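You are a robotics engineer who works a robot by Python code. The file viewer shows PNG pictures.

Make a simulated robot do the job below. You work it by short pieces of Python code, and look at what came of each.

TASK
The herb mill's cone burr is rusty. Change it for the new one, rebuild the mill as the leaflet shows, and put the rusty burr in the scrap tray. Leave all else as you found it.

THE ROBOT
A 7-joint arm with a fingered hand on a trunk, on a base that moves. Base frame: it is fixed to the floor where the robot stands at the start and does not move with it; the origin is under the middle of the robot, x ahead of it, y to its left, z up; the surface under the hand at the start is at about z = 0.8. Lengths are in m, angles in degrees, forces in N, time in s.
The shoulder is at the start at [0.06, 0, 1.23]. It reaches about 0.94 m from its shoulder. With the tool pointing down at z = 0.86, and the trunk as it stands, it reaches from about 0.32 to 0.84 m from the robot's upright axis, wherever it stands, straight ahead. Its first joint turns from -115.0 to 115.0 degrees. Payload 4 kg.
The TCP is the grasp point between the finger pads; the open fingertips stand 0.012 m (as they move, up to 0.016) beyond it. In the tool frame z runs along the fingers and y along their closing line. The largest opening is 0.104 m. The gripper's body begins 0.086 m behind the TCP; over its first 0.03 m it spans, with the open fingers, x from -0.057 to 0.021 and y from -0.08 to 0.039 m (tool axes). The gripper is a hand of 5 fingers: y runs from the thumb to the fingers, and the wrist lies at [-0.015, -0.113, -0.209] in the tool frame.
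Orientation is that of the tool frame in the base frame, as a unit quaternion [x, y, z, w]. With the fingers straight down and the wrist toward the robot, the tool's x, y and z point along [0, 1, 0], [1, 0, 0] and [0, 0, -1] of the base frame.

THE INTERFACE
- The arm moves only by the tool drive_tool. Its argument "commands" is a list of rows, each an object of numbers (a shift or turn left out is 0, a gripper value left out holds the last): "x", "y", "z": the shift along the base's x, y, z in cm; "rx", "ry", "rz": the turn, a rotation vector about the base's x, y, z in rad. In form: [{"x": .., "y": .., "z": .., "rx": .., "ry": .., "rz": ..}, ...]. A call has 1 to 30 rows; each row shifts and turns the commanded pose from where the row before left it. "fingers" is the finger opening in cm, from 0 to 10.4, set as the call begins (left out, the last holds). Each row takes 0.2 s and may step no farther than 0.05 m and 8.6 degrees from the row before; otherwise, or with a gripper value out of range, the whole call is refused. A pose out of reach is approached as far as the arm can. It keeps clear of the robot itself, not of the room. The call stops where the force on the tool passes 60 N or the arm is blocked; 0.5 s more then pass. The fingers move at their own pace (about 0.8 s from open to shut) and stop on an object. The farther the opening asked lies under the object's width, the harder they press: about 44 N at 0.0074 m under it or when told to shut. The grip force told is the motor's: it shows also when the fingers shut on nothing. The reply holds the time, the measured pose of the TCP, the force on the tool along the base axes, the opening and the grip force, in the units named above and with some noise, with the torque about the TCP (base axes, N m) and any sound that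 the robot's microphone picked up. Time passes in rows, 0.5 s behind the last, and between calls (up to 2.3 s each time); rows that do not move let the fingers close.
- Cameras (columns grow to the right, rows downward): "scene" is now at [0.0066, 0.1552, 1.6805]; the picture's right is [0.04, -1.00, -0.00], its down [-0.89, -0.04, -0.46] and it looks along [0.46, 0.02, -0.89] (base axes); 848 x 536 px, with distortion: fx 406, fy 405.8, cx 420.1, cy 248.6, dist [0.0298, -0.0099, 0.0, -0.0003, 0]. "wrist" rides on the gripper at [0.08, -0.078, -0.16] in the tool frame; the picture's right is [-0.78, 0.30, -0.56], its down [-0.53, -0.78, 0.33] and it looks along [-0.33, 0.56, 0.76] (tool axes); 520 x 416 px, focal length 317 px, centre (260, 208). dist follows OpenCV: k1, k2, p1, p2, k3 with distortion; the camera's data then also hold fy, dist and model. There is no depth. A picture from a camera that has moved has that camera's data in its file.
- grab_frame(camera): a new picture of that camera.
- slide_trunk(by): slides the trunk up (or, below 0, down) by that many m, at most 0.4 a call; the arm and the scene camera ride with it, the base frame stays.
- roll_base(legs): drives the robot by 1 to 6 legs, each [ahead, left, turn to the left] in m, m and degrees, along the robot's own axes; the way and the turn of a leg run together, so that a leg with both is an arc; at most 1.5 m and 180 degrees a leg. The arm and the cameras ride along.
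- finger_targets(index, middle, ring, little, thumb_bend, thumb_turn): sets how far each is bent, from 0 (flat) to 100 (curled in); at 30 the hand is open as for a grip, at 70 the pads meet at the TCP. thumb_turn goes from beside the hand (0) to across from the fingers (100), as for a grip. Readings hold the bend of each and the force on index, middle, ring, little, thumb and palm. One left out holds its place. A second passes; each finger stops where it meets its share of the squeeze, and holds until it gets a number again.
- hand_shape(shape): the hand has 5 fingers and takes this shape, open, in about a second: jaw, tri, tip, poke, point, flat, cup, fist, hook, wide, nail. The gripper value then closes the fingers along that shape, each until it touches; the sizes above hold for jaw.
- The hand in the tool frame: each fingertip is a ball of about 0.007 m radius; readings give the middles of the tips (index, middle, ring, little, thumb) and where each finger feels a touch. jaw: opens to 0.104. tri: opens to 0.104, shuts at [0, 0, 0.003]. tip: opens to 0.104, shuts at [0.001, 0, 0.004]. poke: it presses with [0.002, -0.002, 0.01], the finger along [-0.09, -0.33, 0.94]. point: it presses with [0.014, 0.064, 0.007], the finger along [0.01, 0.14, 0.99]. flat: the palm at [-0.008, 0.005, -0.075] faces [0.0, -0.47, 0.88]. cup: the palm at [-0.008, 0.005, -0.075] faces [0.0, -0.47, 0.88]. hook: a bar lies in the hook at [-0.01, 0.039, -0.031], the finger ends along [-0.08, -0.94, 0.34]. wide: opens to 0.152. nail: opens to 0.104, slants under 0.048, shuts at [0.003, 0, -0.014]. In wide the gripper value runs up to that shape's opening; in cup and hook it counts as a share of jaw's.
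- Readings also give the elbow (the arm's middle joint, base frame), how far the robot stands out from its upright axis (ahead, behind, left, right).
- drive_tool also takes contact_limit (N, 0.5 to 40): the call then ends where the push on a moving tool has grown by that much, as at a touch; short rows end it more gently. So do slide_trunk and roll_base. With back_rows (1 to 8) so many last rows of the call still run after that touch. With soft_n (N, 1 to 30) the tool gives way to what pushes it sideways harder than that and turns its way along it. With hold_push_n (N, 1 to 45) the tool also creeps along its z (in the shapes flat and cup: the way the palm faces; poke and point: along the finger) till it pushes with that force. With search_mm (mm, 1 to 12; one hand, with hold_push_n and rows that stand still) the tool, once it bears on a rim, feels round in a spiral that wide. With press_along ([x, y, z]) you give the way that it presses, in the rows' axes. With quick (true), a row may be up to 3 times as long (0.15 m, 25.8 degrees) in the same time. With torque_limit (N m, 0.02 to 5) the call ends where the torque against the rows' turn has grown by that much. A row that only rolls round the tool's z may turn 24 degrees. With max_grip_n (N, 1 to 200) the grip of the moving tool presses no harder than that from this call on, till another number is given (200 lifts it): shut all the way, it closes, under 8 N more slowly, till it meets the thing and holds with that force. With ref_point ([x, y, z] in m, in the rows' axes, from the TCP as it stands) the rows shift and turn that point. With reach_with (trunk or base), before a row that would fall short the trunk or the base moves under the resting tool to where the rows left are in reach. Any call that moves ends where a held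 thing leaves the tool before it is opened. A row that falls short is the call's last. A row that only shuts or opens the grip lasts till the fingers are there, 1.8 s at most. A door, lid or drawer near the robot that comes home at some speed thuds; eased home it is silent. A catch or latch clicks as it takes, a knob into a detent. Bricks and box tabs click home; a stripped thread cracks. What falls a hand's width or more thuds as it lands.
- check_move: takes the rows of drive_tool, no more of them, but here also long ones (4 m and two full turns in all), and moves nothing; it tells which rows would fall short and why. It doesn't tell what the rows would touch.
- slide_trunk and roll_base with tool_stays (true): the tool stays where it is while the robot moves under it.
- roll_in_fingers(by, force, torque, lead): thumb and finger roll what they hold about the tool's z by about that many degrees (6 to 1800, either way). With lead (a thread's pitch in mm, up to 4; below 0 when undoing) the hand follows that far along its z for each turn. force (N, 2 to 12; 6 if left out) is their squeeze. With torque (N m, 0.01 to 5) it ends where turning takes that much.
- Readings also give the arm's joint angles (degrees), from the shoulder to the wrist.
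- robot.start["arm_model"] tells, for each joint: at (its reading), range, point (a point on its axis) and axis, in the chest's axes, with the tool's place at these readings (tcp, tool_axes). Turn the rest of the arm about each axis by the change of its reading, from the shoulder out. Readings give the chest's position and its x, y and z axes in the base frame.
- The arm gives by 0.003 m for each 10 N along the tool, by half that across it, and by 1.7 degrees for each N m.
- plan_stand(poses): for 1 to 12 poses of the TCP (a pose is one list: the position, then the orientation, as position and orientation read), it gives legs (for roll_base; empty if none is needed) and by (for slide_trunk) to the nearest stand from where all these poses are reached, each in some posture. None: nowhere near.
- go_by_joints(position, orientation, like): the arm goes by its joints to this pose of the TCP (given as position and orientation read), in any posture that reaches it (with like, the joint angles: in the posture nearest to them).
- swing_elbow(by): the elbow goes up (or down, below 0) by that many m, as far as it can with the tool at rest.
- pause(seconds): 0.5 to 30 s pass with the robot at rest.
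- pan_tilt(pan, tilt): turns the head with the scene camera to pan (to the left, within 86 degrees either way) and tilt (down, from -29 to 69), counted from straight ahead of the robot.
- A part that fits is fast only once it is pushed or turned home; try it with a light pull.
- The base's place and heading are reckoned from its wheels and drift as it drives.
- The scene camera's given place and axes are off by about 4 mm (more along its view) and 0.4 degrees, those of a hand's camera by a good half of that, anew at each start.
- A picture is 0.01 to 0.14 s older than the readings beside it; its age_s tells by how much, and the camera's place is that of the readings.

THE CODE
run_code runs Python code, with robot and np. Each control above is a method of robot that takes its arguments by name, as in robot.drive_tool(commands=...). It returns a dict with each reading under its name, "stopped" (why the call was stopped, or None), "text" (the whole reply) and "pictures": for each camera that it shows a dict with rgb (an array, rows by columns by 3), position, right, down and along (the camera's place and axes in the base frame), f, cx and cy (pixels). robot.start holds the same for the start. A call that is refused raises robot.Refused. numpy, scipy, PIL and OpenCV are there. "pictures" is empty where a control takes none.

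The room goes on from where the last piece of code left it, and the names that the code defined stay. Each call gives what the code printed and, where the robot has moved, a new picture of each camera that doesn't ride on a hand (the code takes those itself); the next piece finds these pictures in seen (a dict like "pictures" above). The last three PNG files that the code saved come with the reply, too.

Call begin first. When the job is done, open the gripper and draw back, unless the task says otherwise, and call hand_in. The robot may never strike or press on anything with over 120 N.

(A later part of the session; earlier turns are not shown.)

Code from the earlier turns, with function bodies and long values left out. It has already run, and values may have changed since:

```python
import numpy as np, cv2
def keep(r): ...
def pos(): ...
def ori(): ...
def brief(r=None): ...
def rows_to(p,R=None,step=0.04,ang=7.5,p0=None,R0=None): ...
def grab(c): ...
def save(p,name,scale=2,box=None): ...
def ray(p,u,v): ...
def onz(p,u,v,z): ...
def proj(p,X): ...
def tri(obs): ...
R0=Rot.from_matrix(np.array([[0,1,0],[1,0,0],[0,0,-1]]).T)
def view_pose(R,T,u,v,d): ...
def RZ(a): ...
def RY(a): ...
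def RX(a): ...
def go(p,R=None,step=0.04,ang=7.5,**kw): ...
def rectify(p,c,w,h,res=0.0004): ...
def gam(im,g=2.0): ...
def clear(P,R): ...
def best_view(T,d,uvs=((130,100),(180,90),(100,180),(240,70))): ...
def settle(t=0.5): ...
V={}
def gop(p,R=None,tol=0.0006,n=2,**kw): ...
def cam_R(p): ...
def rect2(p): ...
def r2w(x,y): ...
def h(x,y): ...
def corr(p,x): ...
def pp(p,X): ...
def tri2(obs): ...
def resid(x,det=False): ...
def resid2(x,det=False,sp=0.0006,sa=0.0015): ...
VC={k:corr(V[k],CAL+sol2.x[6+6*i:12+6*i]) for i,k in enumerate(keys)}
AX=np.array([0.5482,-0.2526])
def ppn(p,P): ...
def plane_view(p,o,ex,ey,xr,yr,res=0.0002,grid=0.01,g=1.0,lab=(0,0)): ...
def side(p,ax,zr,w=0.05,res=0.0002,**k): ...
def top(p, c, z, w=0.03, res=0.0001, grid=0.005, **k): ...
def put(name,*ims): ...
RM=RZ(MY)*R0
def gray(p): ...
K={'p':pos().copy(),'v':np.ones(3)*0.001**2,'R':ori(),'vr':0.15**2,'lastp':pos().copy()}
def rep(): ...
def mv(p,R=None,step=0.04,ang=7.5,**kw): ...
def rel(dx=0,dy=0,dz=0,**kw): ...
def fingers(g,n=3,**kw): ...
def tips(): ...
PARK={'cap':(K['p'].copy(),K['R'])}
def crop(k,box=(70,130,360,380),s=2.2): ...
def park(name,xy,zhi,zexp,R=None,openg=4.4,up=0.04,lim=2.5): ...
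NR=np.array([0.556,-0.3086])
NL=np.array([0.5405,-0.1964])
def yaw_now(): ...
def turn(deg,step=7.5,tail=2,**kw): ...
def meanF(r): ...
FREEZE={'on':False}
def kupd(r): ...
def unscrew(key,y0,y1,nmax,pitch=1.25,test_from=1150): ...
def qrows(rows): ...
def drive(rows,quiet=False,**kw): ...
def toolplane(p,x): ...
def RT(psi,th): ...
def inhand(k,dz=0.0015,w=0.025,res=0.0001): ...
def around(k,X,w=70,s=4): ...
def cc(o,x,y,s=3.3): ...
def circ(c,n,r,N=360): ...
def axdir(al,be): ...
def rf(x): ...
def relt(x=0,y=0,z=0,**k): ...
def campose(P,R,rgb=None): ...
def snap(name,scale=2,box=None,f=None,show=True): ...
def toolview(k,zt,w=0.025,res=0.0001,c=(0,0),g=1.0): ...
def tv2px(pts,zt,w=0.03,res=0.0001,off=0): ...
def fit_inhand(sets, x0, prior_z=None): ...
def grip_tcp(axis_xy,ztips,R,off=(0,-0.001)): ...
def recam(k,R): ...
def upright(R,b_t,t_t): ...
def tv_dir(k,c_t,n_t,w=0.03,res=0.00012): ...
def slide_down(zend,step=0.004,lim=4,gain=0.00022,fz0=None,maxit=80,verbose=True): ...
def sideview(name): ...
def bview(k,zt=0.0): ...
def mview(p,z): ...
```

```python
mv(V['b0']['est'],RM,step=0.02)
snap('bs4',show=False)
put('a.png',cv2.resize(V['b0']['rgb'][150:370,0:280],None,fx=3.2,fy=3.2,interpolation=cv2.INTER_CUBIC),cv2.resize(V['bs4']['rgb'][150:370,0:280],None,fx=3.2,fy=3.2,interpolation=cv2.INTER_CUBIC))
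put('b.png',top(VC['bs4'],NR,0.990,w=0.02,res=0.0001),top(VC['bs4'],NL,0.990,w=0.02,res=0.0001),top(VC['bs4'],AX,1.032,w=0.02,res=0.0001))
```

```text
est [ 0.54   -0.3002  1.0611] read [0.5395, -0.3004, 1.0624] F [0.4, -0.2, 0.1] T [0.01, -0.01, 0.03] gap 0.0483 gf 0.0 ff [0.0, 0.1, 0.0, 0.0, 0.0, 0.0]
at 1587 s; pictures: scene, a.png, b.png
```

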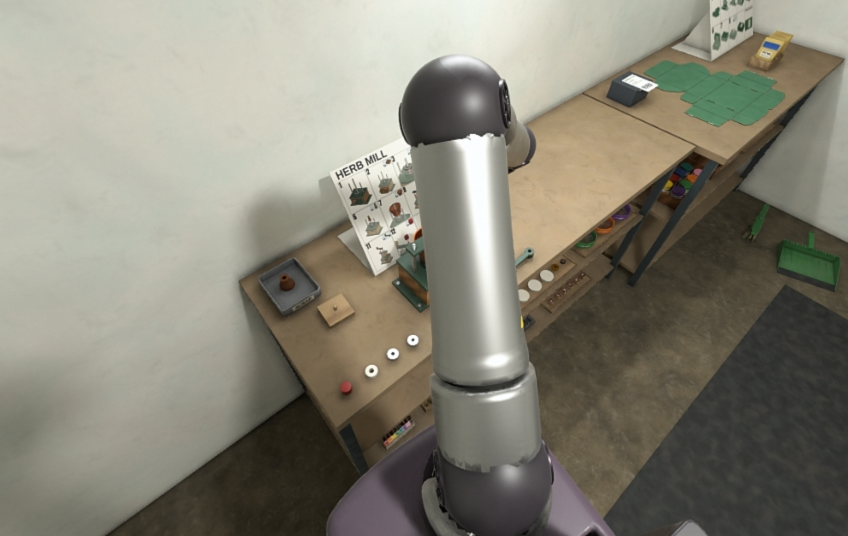

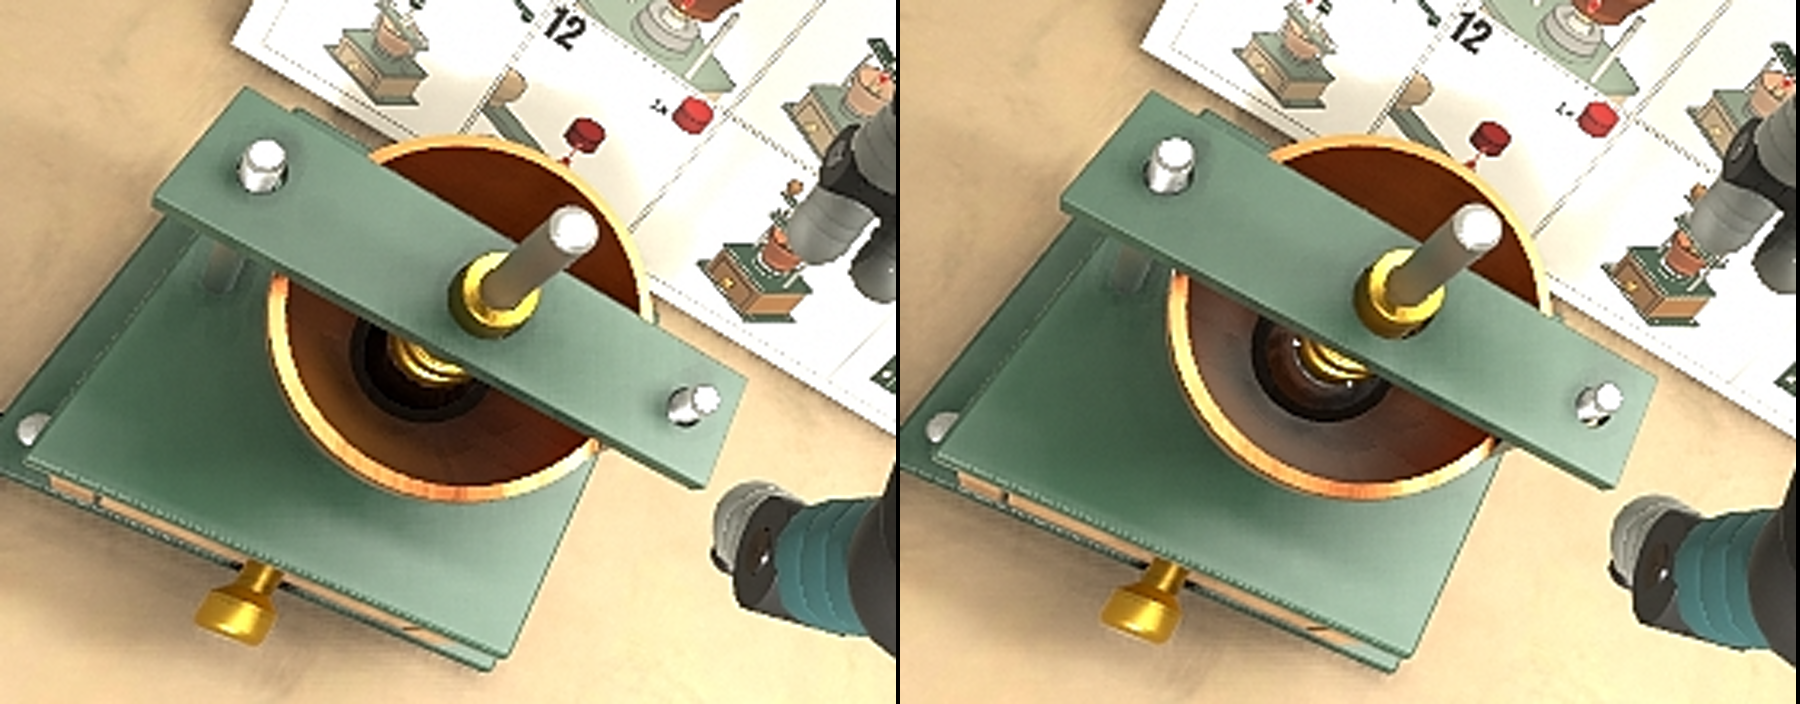

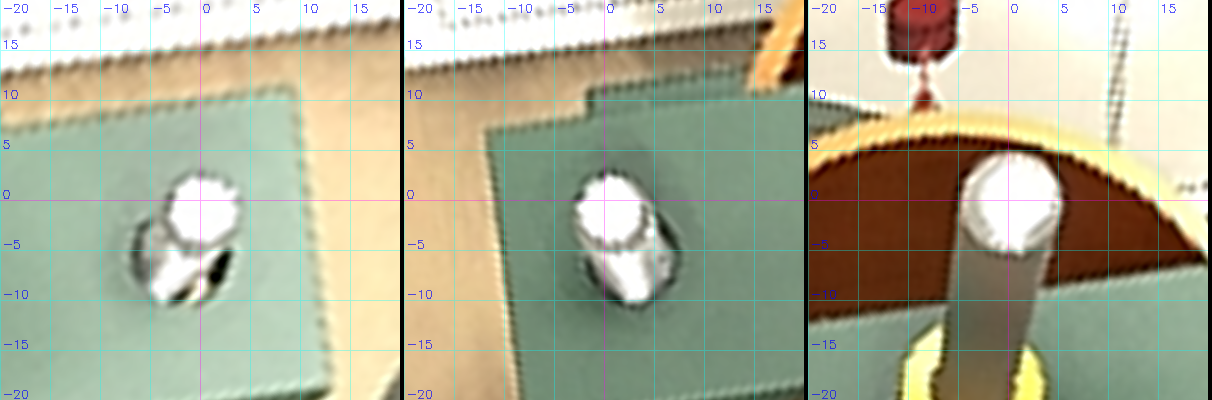

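```python
mv([K['p'][0],K['p'][1],1.08],RM,quiet=True)
pL=PARK['nutL'][0]; print(PARK['nutL'][0],PARK['nutR'][0])
mv([0.416,-0.112,1.08],RM,quiet=True)
fingers(4.4,n=1,quiet=True)
mv([0.416,-0.112,0.86],RM)
snap('nl0',show=False)
mv([0.416,-0.112,0.835],RM,step=0.01)
snap('nl1',show=False)
put('a.png',cv2.resize(V['nl0']['rgb'],None,fx=1.8,fy=1.8),cv2.resize(V['nl1']['rgb'],None,fx=1.8,fy=1.8))
put('b.png',top(VC['nl0'],(0.416,-0.112),0.8135,w=0.025),top(VC['nl1'],(0.416,-0.112),0.8135,w=0.025),top(VC['nl1'],(0.410,-0.055),0.8135,w=0.025))
```

```text
[ 0.4159 -0.112   0.8154] [ 0.4099 -0.055   0.8145]
est [ 0.416  -0.1123  0.8599] read [0.4159, -0.1136, 0.8596] F [0.1, -0.7, 0.1] T [0.02, 0.02, -0.01] gap 0.0441 gf 0.0 ff [0.0, 0.0, 0.0, 0.0, 0.0, 0.1] 
est [ 0.4163 -0.1119  0.8346] read [0.4174, -0.1112, 0.8331] F [0.8, -0.3, -0.3] T [-0.01, 0.0, -0.01] gap 0.0441 gf 0.0 ff [0.0, 0.0, 0.0, 0.0, 0.0, 0.0]
at 1595 s; pictures: scene, a.png, b.png
```

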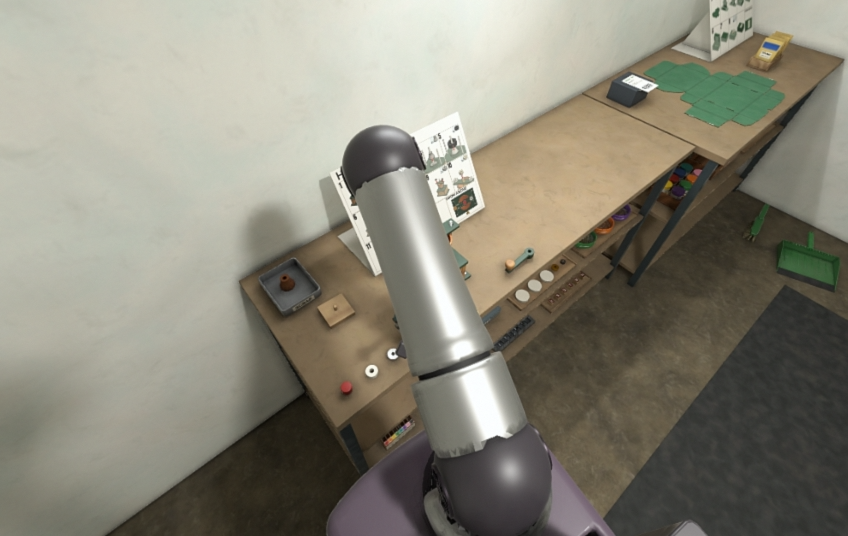

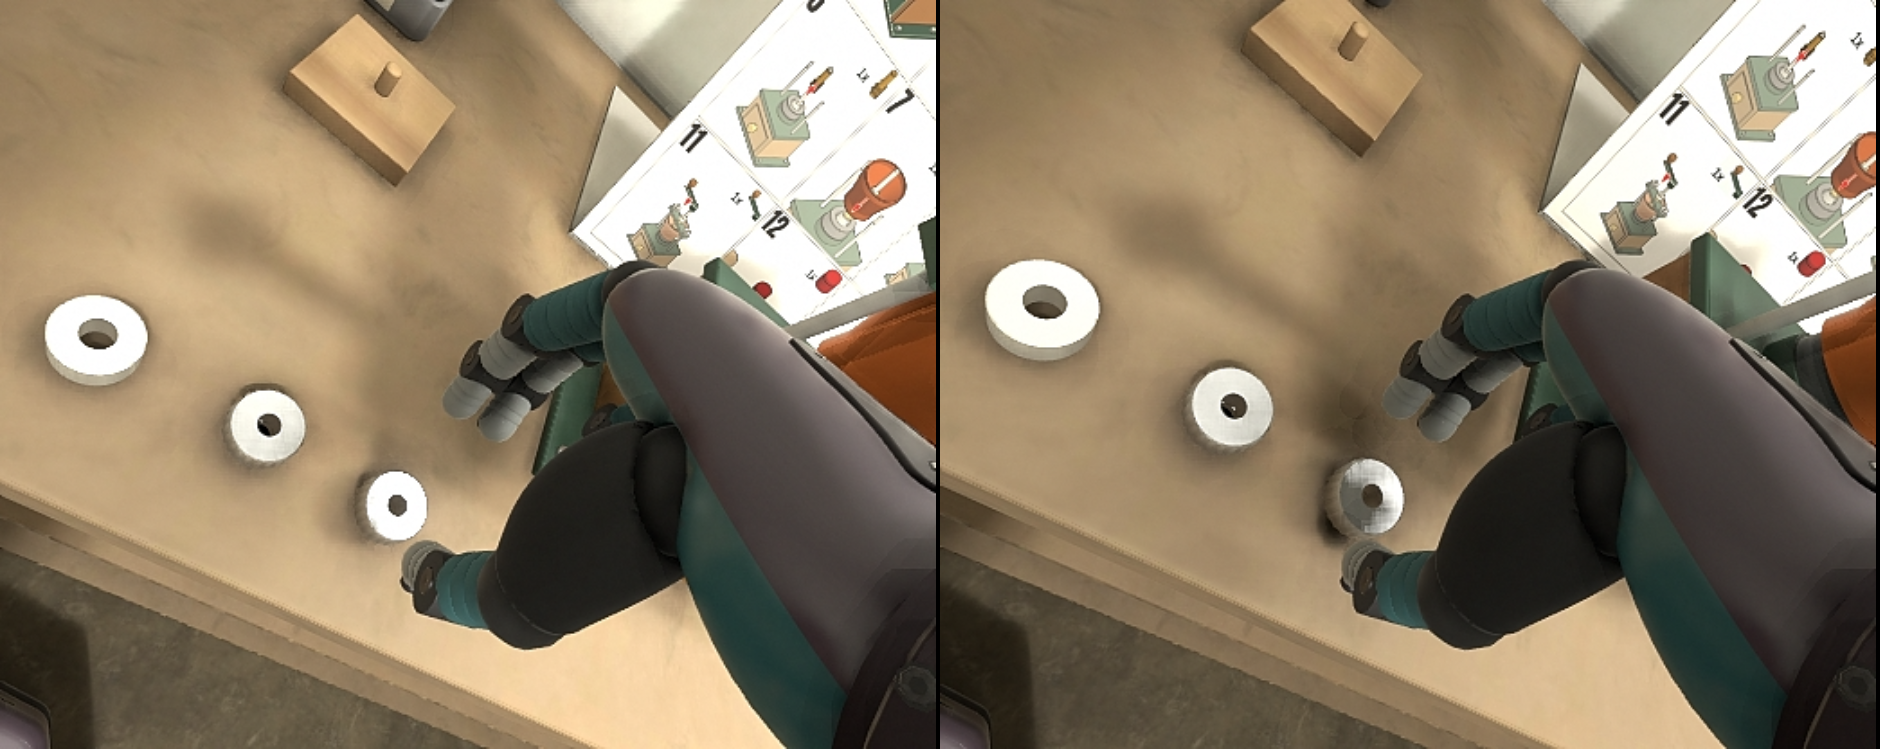

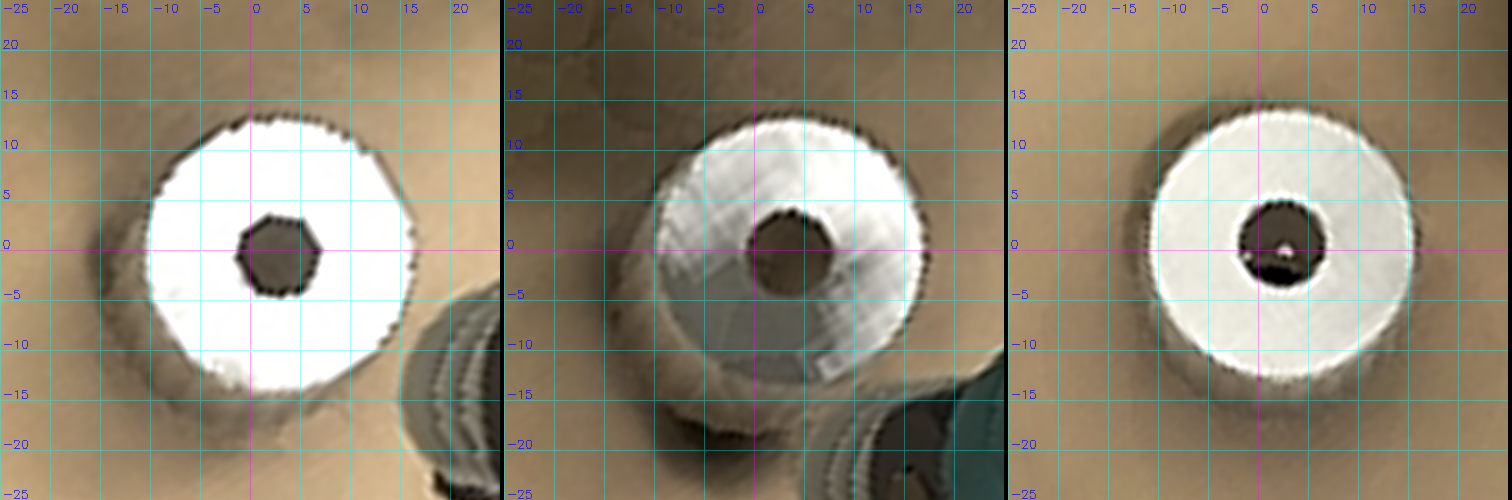

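```python
mv([0.4167,-0.1149,0.83],RM,step=0.01,quiet=True)
mv([0.4167,-0.1149,0.818],RM,step=0.004,contact_limit=3)
snap('nl2',show=False)
put('b.png',toolview('nl2',0.818-0.8135),top(VC['nl2'],(0.4157,-0.115),0.8135,w=0.025),crop('nl2',(140,170,340,370),2.5))
```

```text
est [ 0.4167 -0.1148  0.8181] read [0.4171, -0.1142, 0.819] F [0.3, 0.6, -1.3] T [-0.01, 0.0, 0.0] gap 0.0441 gf 0.0 ff [0.0, 0.0, 0.0, 0.0, 0.0, 0.1]
at 1598 s; pictures: scene, b.png
```

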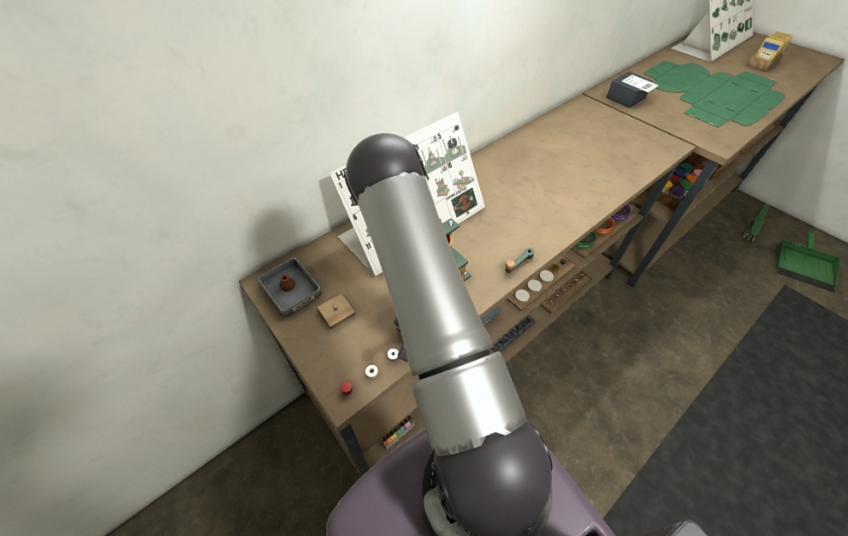

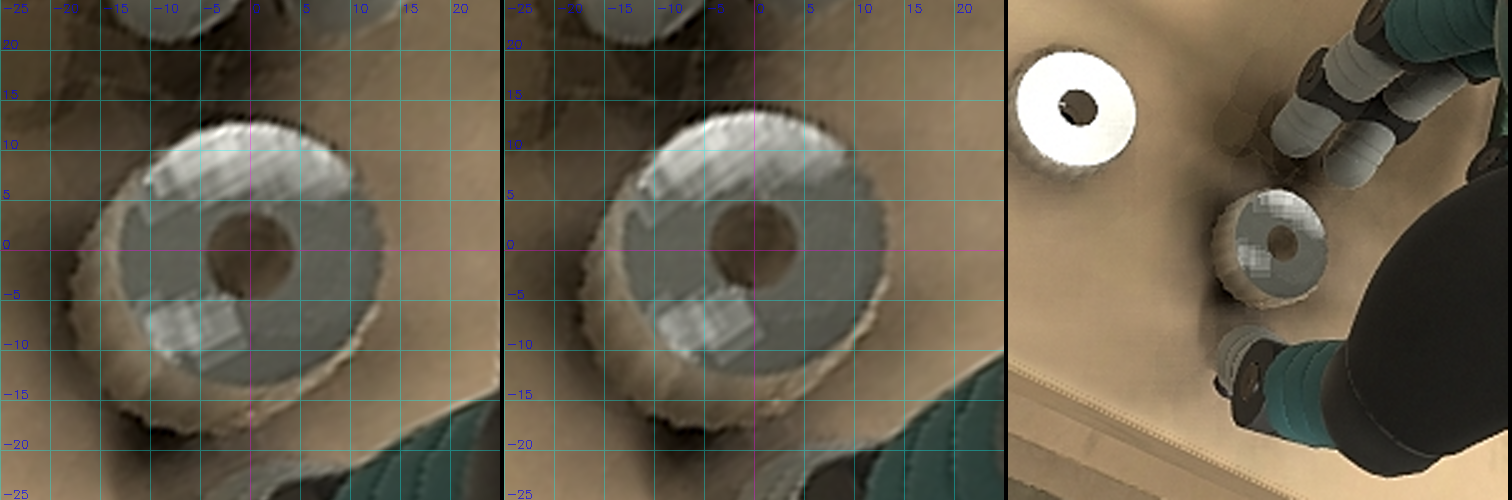

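```python
fingers(3.6,n=2,quiet=True)
r=mv([0.4167,-0.1149,0.8127],RM,step=0.001,contact_limit=2.5)
r=drive([{}]*3)
snap('nl3',show=False)
r=fingers(0,n=5,max_grip_n=11); print(r['fingertips'],r['touch'])
snap('nl4',show=False)
rel(dz=0.02,step=0.005)
snap('nl5',show=False)
put('b.png',toolview('nl3',-0.0008),toolview('nl4',-0.0008),toolview('nl5',-0.0008))
put('a.png',*[crop(k,(140,170,340,370),2.8) for k in ('nl3','nl4','nl5')])
```

```text
est [ 0.4167 -0.1148  0.8126] read [0.4166, -0.1142, 0.8119] F [0.9, -1.0, 0.2] T [-0.01, 0.02, -0.01] gap 0.0348 gf 0.0 ff [0.0, 0.1, 0.0, 0.0, 0.1, 0.1] 
est [ 0.4167 -0.1148  0.8126] read [0.4163, -0.1143, 0.8117] F [-0.12, 0.46, 0.0] T [-0.05, 0.02, 0.01] gap 0.0348 gf 0.1 ff [0.0, 0.1, 0.0, 0.0, 0.0, 0.0] 
est [ 0.4167 -0.1148  0.8126] read [0.4163, -0.1142, 0.8118] F [-0.02, -0.03, 0.22] T [0.01, 0.02, 0.02] gap 0.0174 gf 11.5 ff [7.2, 5.0, 0.1, 0.1, 11.5, 0.0] 
[[0.0091, 0.0156, 0.0034], [-0.0091, 0.0148, 0.0033], [-0.0242, -0.0065, -0.0625], [-0.036, -0.0085, -0.0692], [-0.0005, -0.0185, 0.0037]] [[0.006, 0.0127, 0.005], [-0.0071, 0.0104, 0.003], None, None, [-0.0002, -0.0126, 0.0029]]
est [ 0.4167 -0.1148  0.8325] read [0.417, -0.1145, 0.8321] F [-0.1, -0.2, 0.0] T [0.01, 0.01, -0.03] gap 0.0173 gf 10.9 ff [6.9, 5.2, 0.0, 0.0, 11.5, 0.0]
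at 1606 s; pictures: scene, b.png, a.png
```

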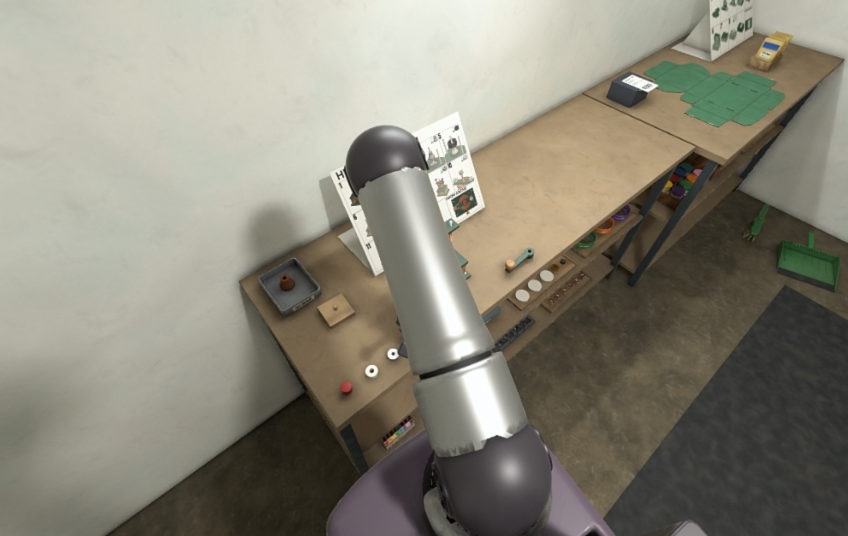

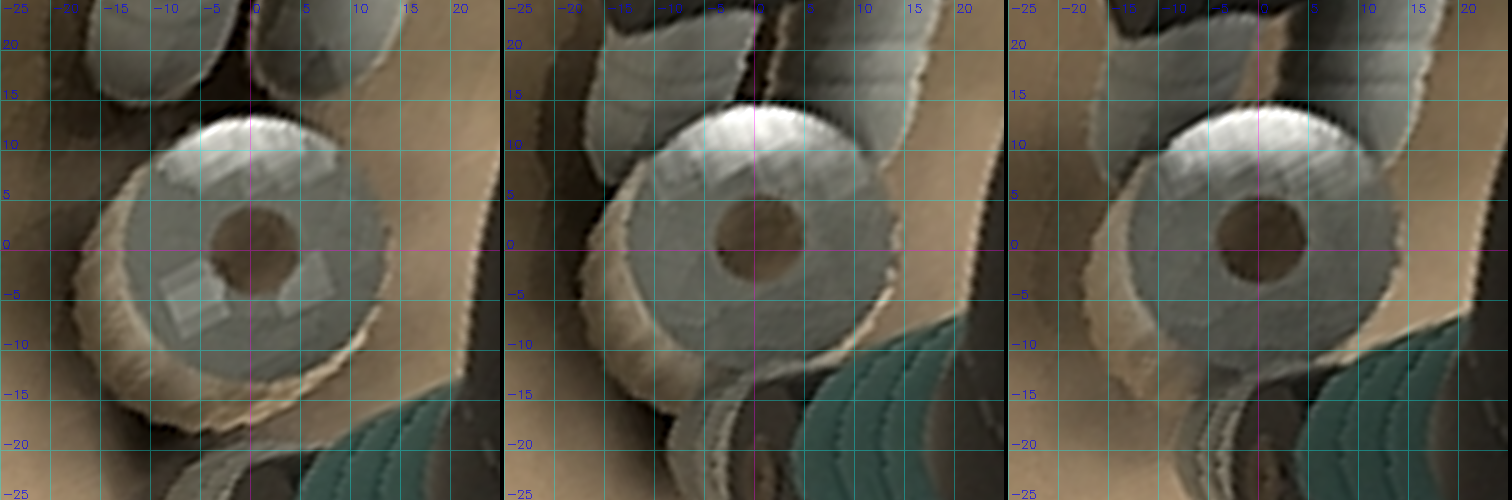

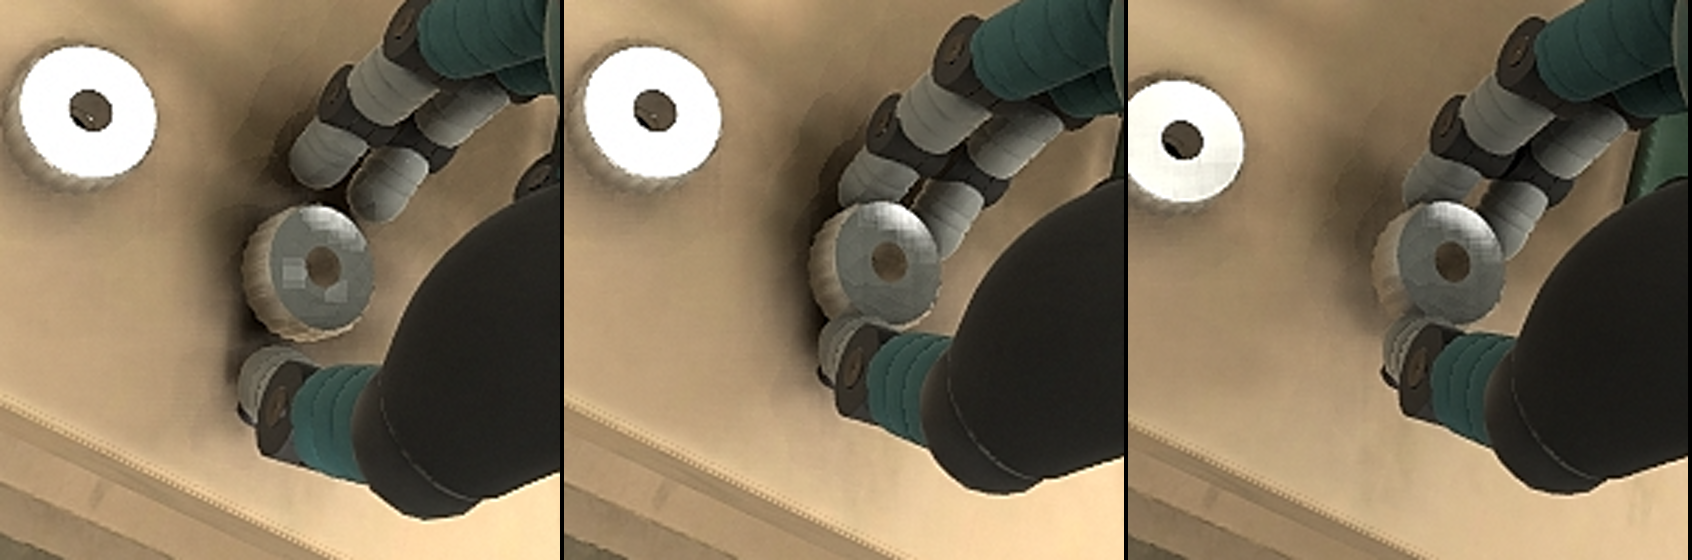

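```python
RN=RZ(12)*R0
mv([0.4167,-0.1149,1.08],RM,quiet=True)
mv([0.5396,-0.1967,1.08],RN,quiet=True)
mv([0.5396,-0.1967,1.045],RN,step=0.01,contact_limit=3)
snap('nl6',show=False)
mv([0.5396,-0.1967,1.028],RN,step=0.005,contact_limit=3)
snap('nl7',show=False)
put('b.png',toolview('nl6',1.045-0.990),toolview('nl7',1.028-0.990),toolview('nl7',-0.002))
put('a.png',*[crop(k,(100,150,360,400),3) for k in ('nl6','nl7')])
```

```text
est [ 0.5394 -0.1969  1.0449] read [0.5385, -0.1983, 1.0445] F [-0.3, 0.4, -0.4] T [-0.02, -0.02, 0.0] gap 0.0174 gf 10.5 ff [7.6, 4.8, 0.0, 0.0, 11.5, 0.0] 
est [ 0.5397 -0.1969  1.0279] read [0.5399, -0.1977, 1.0275] F [-1.7, -0.3, -0.4] T [0.04, 0.0, 0.03] gap 0.0174 gf 11.0 ff [7.6, 4.8, 0.0, 0.0, 11.7, 0.0]
at 1614 s; pictures: scene, b.png, a.png
```

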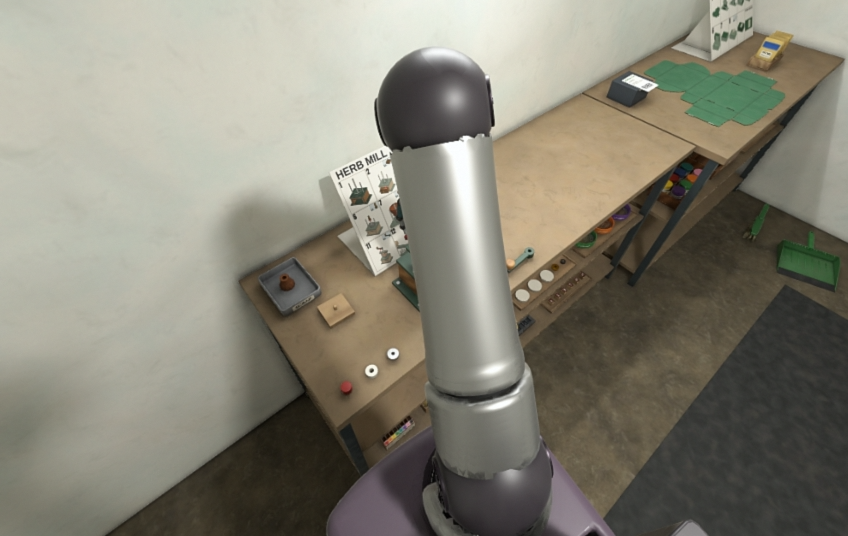

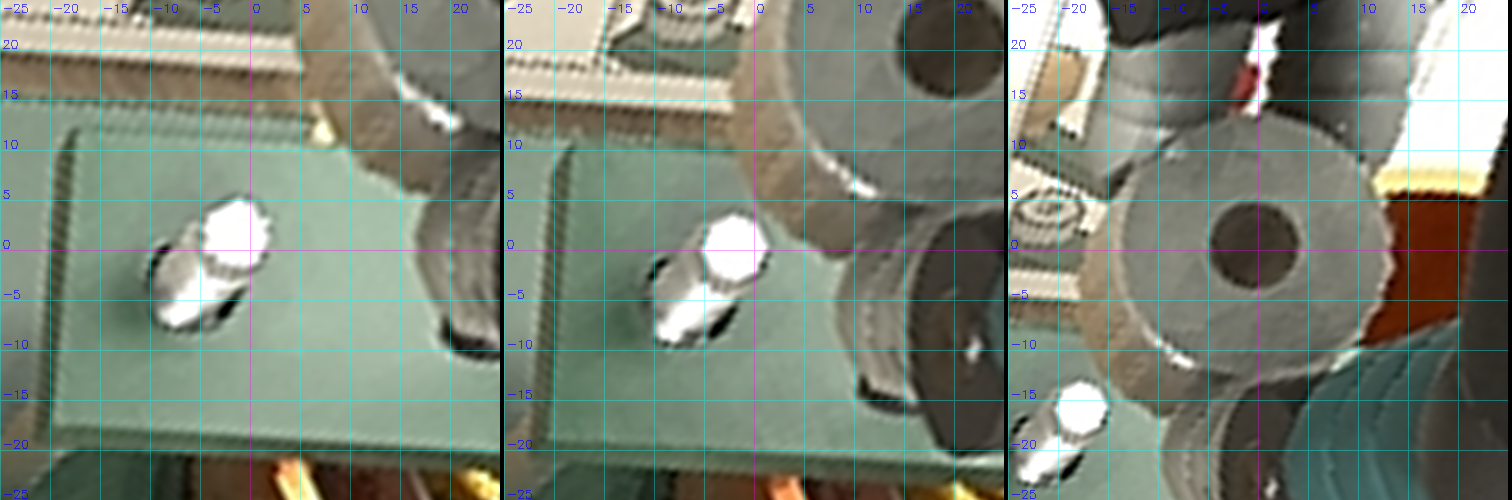

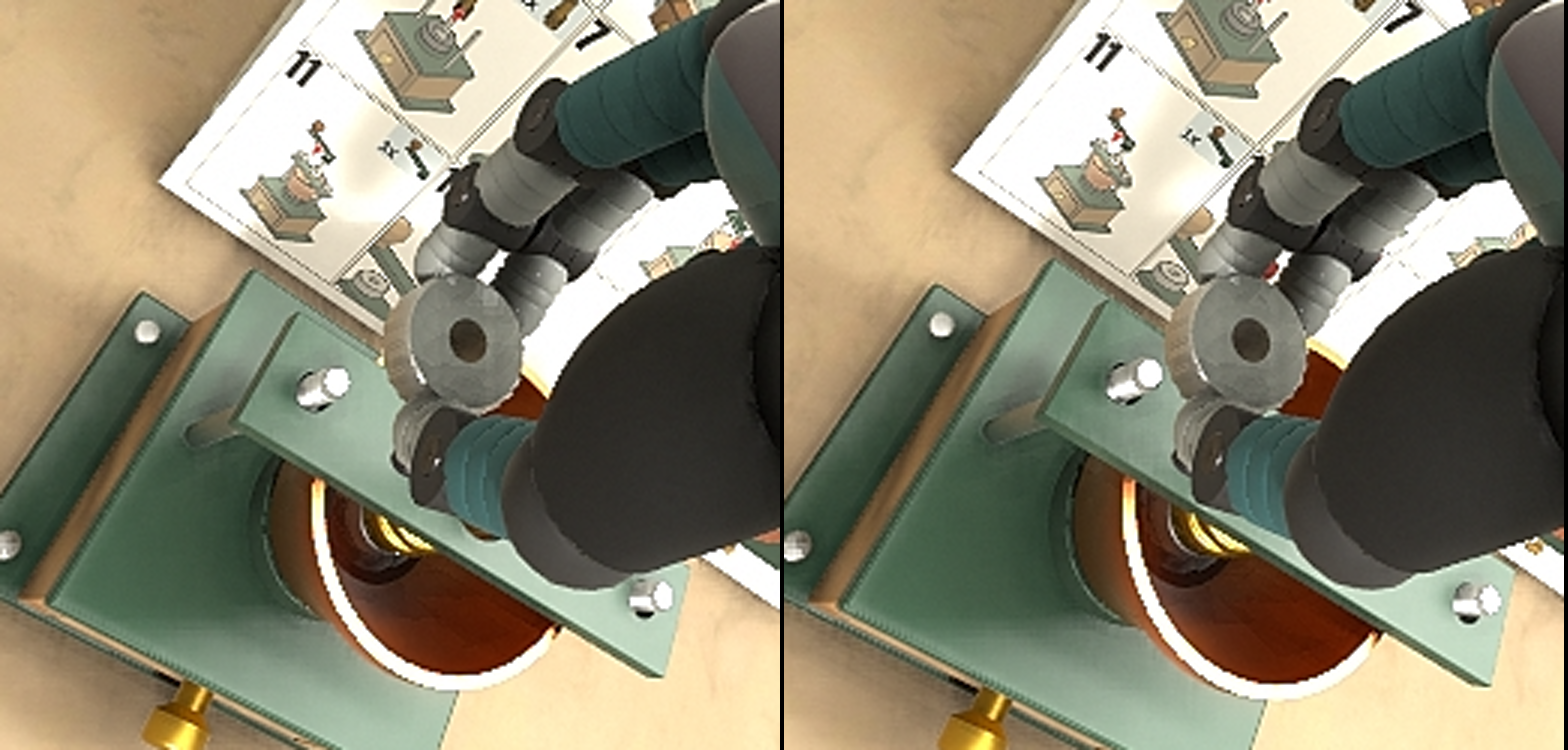

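```python
relt(0.0012,0,0)
mv([K['p'][0],K['p'][1],1.018],None,step=0.004,contact_limit=3)
snap('nl8',show=False)
zt=K['p'][2]-0.9895
mv([K['p'][0],K['p'][1],1.008],None,step=0.004,contact_limit=3)
snap('nl9',show=False)
put('b.png',toolview('nl8',zt),toolview('nl9',K['p'][2]-0.9895),toolview('nl9',K['p'][2]-0.9775))
```

```text
est [ 0.5396 -0.1957  1.028 ] read [0.5403, -0.196, 1.0281] F [-0.1, 0.1, -1.2] T [-0.05, -0.02, 0.01] gap 0.0174 gf 11.5 ff [7.8, 4.4, 0.1, 0.0, 11.5, 0.0] 
est [ 0.5396 -0.1957  1.0179] read [0.5398, -0.1956, 1.0178] F [-0.6, -0.4, -0.7] T [0.0, 0.01, -0.04] gap 0.0174 gf 11.1 ff [8.0, 4.3, 0.1, 0.0, 11.5, 0.1] 
est [ 0.5398 -0.1958  1.0079] read [0.5414, -0.1963, 1.0071] F [-0.1, 0.5, -1.1] T [-0.02, -0.03, -0.02] gap 0.0174 gf 11.5 ff [7.8, 4.9, 0.0, 0.0, 11.5, 0.1]
at 1617 s; pictures: scene, b.png
```

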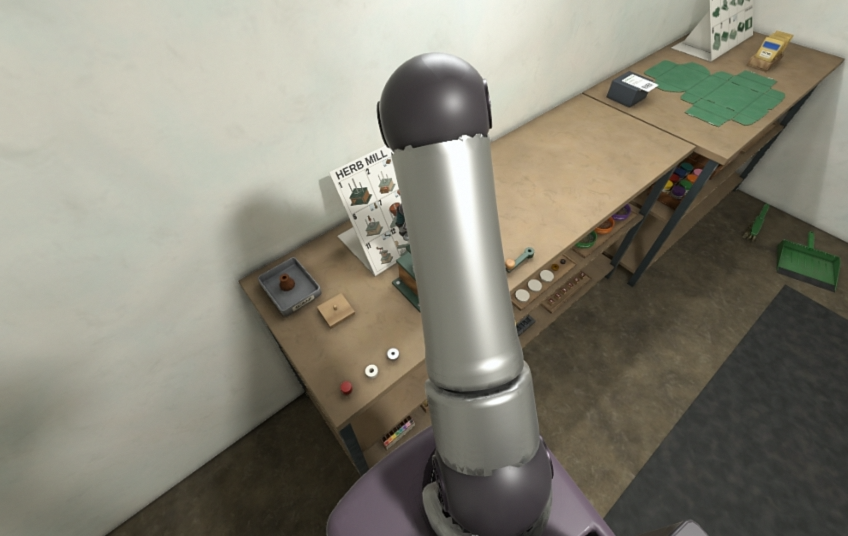

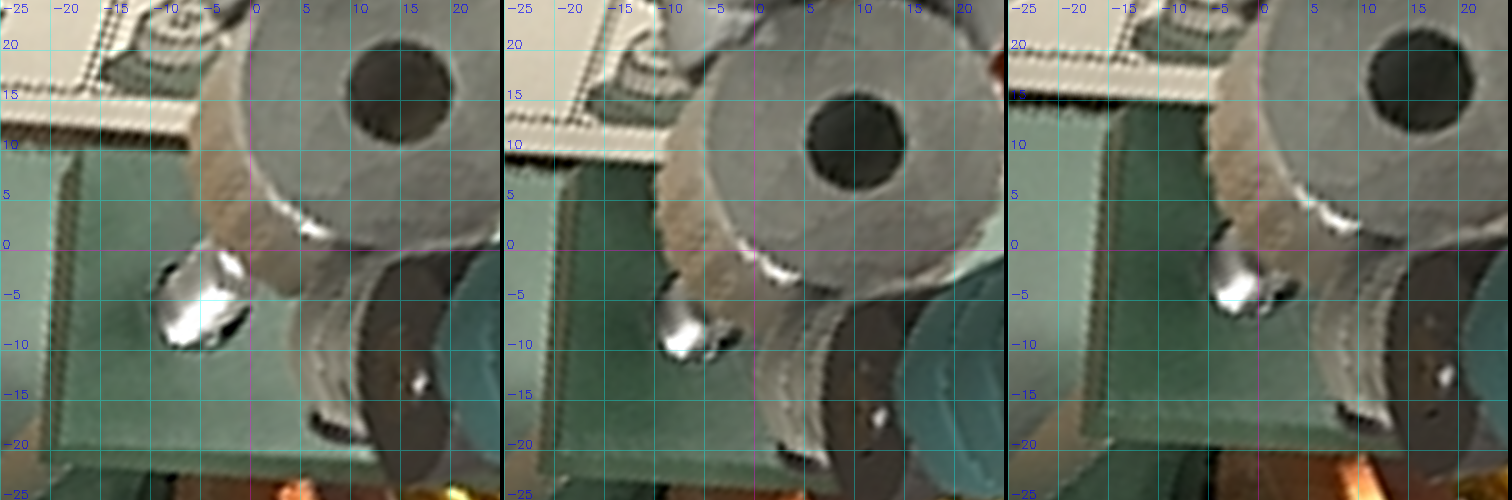

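```python
relt(0,-0.001,0)
FREEZE['on']=True
snap('nl10',show=False); z10=K['p'][2]
r=drive([dict(z=-0.1)]*15,contact_limit=2.5)
r=drive([{}]*3)
snap('nl11',show=False)
put('b.png',toolview('nl10',z10-0.9775),toolview('nl11',K['p'][2]-0.9775),toolview('nl11',-0.002))
```

```text
est [ 0.5388 -0.1959  1.0079] read [0.5389, -0.1957, 1.0081] F [0.4, 0.8, -1.0] T [0.02, -0.01, 0.01] gap 0.0174 gf 11.1 ff [7.8, 4.9, 0.0, 0.0, 11.4, 0.0] 
est [ 0.5388 -0.1959  1.0001] read [0.54, -0.1952, 1.0001] F [0.1, -0.2, -0.3] T [0.02, 0.0, 0.02] gap 0.0174 gf 10.9 ff [8.1, 4.5, 0.0, 0.0, 11.9, 0.0] STOP stopped in row 10: the force on the tool changed by as much as was asked; the commanded pose now lies on the row's line, as far along as the tool got
est [ 0.5388 -0.1959  1.0001] read [0.54, -0.1951, 1.0001] F [-0.21, 0.01, -0.3] T [0.0, 0.02, 0.0] gap 0.0174 gf 10.9 ff [8.1, 4.5, 0.1, 0.0, 11.9, 0.0]
at 1622 s; pictures: scene, b.png
```

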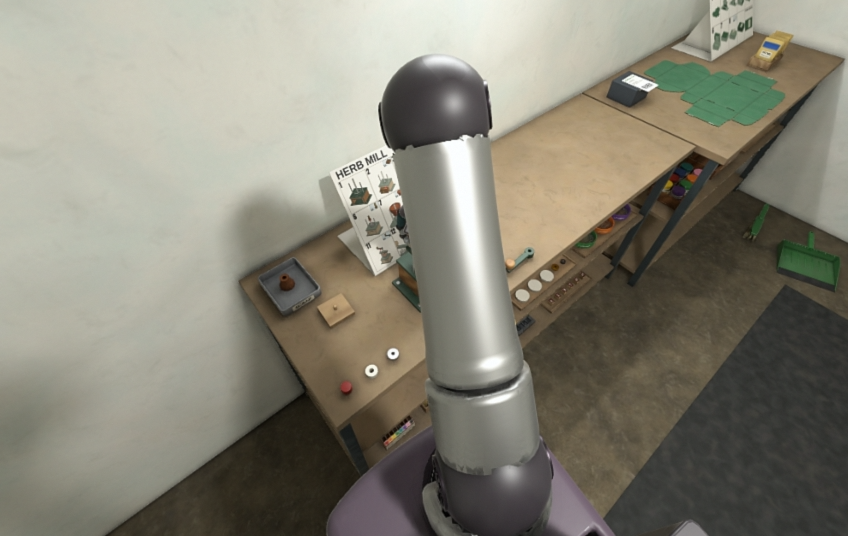

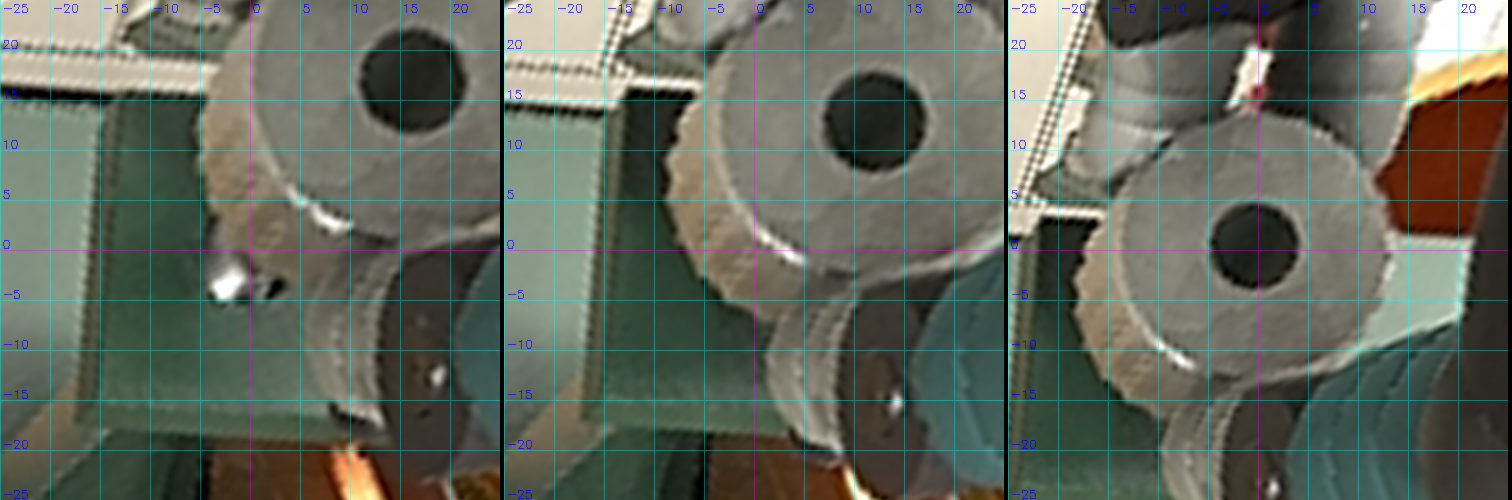

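```python
for i in range(3):
    r=drive([dict(z=-0.05)]+[{}]*4)
    if meanF(r)[2]>2.5: break
snap('nl12',show=False)
put('b.png',toolview('nl12',K['p'][2]-0.9775),toolview('nl12',-0.002))
```

```text
est [ 0.5388 -0.1959  0.9996] read [0.5402, -0.1948, 0.9999] F [-0.4, -0.22, 0.91] T [0.02, -0.03, 0.04] gap 0.0174 gf 11.5 ff [8.1, 4.6, 0.0, 0.1, 12.1, 0.0] 
est [ 0.5388 -0.1959  0.9991] read [0.5402, -0.1948, 0.9999] F [-0.39, -0.36, 1.14] T [-0.01, 0.03, -0.01] gap 0.0174 gf 11.4 ff [8.1, 4.6, 0.0, 0.0, 12.2, 0.1] 
est [ 0.5388 -0.1959  0.9986] read [0.5405, -0.1939, 0.9993] F [-0.15, -0.2, 3.42] T [0.0, -0.01, -0.03] gap 0.0174 gf 11.3 ff [8.4, 4.7, 0.0, 0.0, 12.3, 0.0]
at 1626 s; pictures: scene, b.png
```

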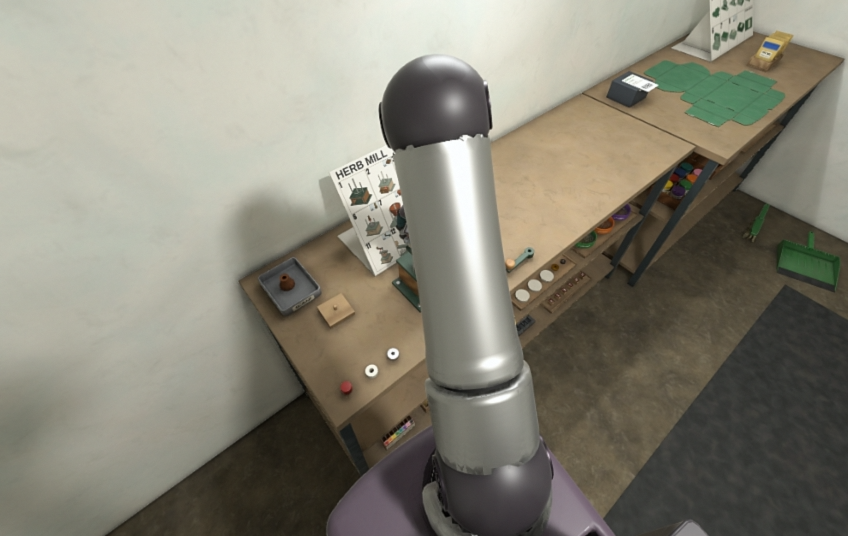

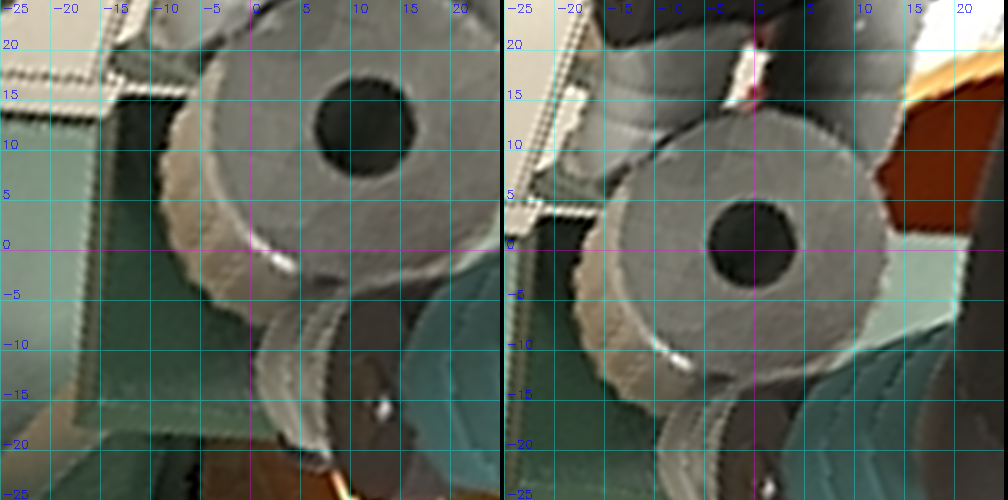

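```python
drive([dict(z=0.04)]+[{}]*2)
c0=K['p'].copy(); Rm=K['R'].as_matrix()
for (tx,ty) in [(-0.9,0.3),(-0.8,-0.8),(0.2,-1.2),(1.1,-0.4),(0.9,0.8),(-0.2,1.2)]:
    d=c0+Rm@np.array([tx,ty,0])*0.001-K['p']
    r=drive([dict(x=d[0]*100,y=d[1]*100)]+[{}]*4,quiet=True)
    print(tx,ty,r['position'],meanF(r),r['finger forces'])
    if meanF(r)[2]<0.3: break
snap('nl13',show=False)
put('b.png',toolview('nl13',K['p'][2]-0.9775),toolview('nl13',-0.002))
```

```text
est [ 0.5388 -0.1959  0.999 ] read [0.5405, -0.1939, 0.9993] F [-0.12, -0.02, 3.2] T [-0.02, 0.0, 0.01] gap 0.0174 gf 11.2 ff [8.4, 4.6, 0.1, 0.0, 12.3, 0.0] 
-0.9 0.3 [0.5409, -0.1943, 0.9996] [-0.49  0.71  2.57] [9.4, 4.0, 0.1, 0.1, 11.9, 0.1]
-0.8 -0.8 [0.5387, -0.1973, 1.0014] [0.95 1.02 2.24] [9.6, 4.2, 0.0, 0.1, 10.8, 0.0]
0.2 -1.2 [0.5382, -0.1971, 1.0015] [1.99 0.61 3.89] [9.5, 5.0, 0.0, 0.0, 10.8, 0.0]
1.1 -0.4 [0.5391, -0.1951, 1.0007] [ 1.32 -0.49  3.61] [8.3, 5.1, 0.0, 0.0, 11.3, 0.1]
0.9 0.8 [0.5391, -0.1947, 0.9988] [ 0.36 -0.77  0.37] [8.1, 4.6, 0.0, 0.1, 11.0, 0.0]
-0.2 1.2 [0.54, -0.1958, 0.9996] [-0.01 -0.02 -0.28] [8.2, 4.2, 0.0, 0.0, 11.1, 0.0]
at 1634 s; pictures: scene, b.png
```

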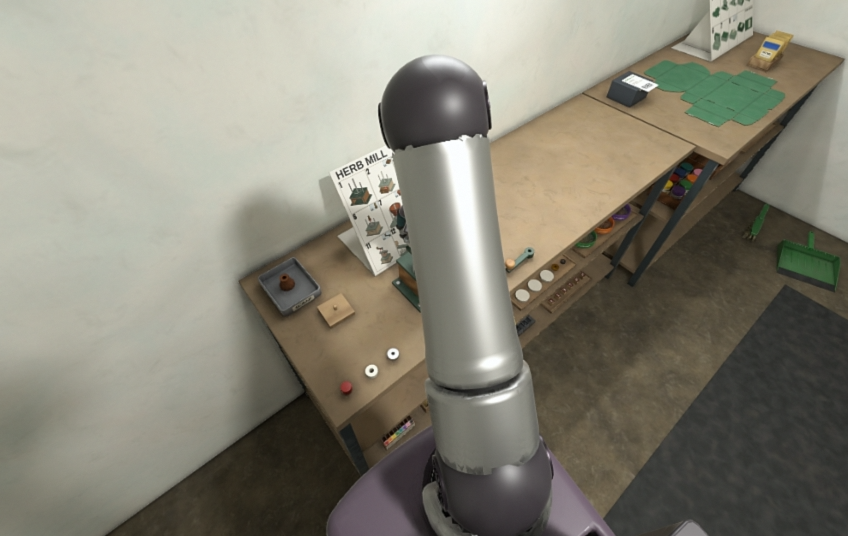

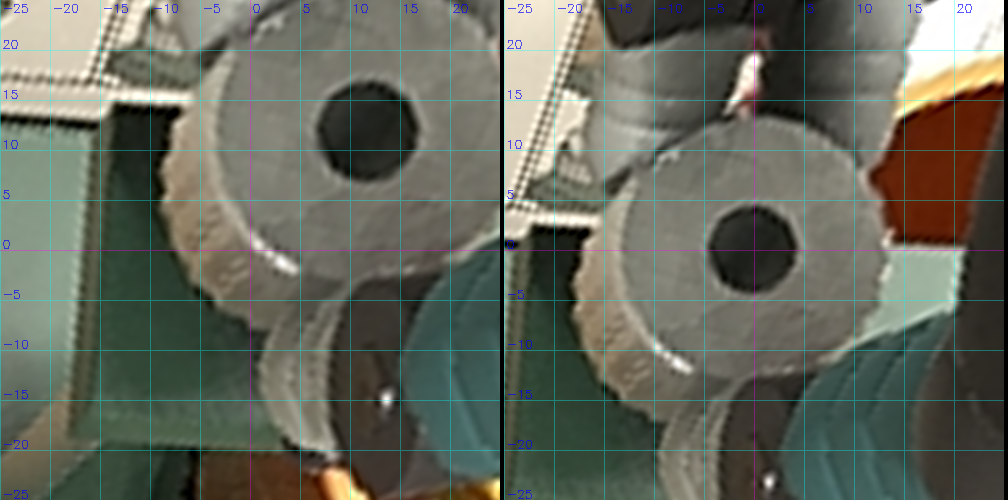

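```python
for i in range(9):
    r=drive([dict(z=-0.08)]+[{}]*3,quiet=True); F=meanF(r)
    print(K['p'],r['position'],F,r['finger forces'])
    if F[2]>2: break
snap('nl14',show=False)
put('b.png',toolview('nl14',K['p'][2]-0.9775),toolview('nl14',-0.002))
```

```text
[ 0.54   -0.1958  0.9982] [0.5392, -0.1963, 0.9987] [ 0.71 -0.27 -0.57] [8.2, 4.1, 0.0, 0.1, 11.2, 0.1]
[ 0.54   -0.1958  0.9974] [0.539, -0.1942, 0.997] [ 1.51 -0.68 -0.04] [8.1, 4.4, 0.0, 0.0, 11.3, 0.0]
[ 0.54   -0.1958  0.9966] [0.5405, -0.1953, 0.9961] [ 0.77 -0.3  -0.37] [8.1, 4.2, 0.1, 0.2, 10.8, 0.0]
[ 0.54   -0.1958  0.9958] [0.539, -0.1959, 0.9964] [ 0.7  -0.35 -0.24] [7.5, 3.7, 0.0, 0.1, 10.5, 0.1]
[ 0.54   -0.1958  0.995 ] [0.539, -0.1959, 0.9964] [ 0.4  -0.04 -0.19] [7.6, 3.9, 0.1, 0.1, 10.8, 0.0]
[ 0.54   -0.1958  0.9942] [0.5407, -0.1949, 0.9932] [ 1.28  0.22 -1.06] [8.5, 4.5, 0.1, 0.0, 10.1, 0.1]
[ 0.54   -0.1958  0.9934] [0.5406, -0.1947, 0.9933] [ 2.7  -0.66 -1.23] [8.4, 4.8, 0.0, 0.0, 10.2, 0.1]
[ 0.54   -0.1958  0.9926] [0.5409, -0.1948, 0.9929] [ 1.7  -0.93  0.51] [8.0, 4.5, 0.0, 0.0, 11.0, 0.0]
[ 0.54   -0.1958  0.9918] [0.54, -0.1946, 0.9936] [ 1.49 -1.94  2.55] [8.0, 5.0, 0.0, 0.0, 11.3, 0.0]
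at 1643 s; pictures: scene, b.png
```

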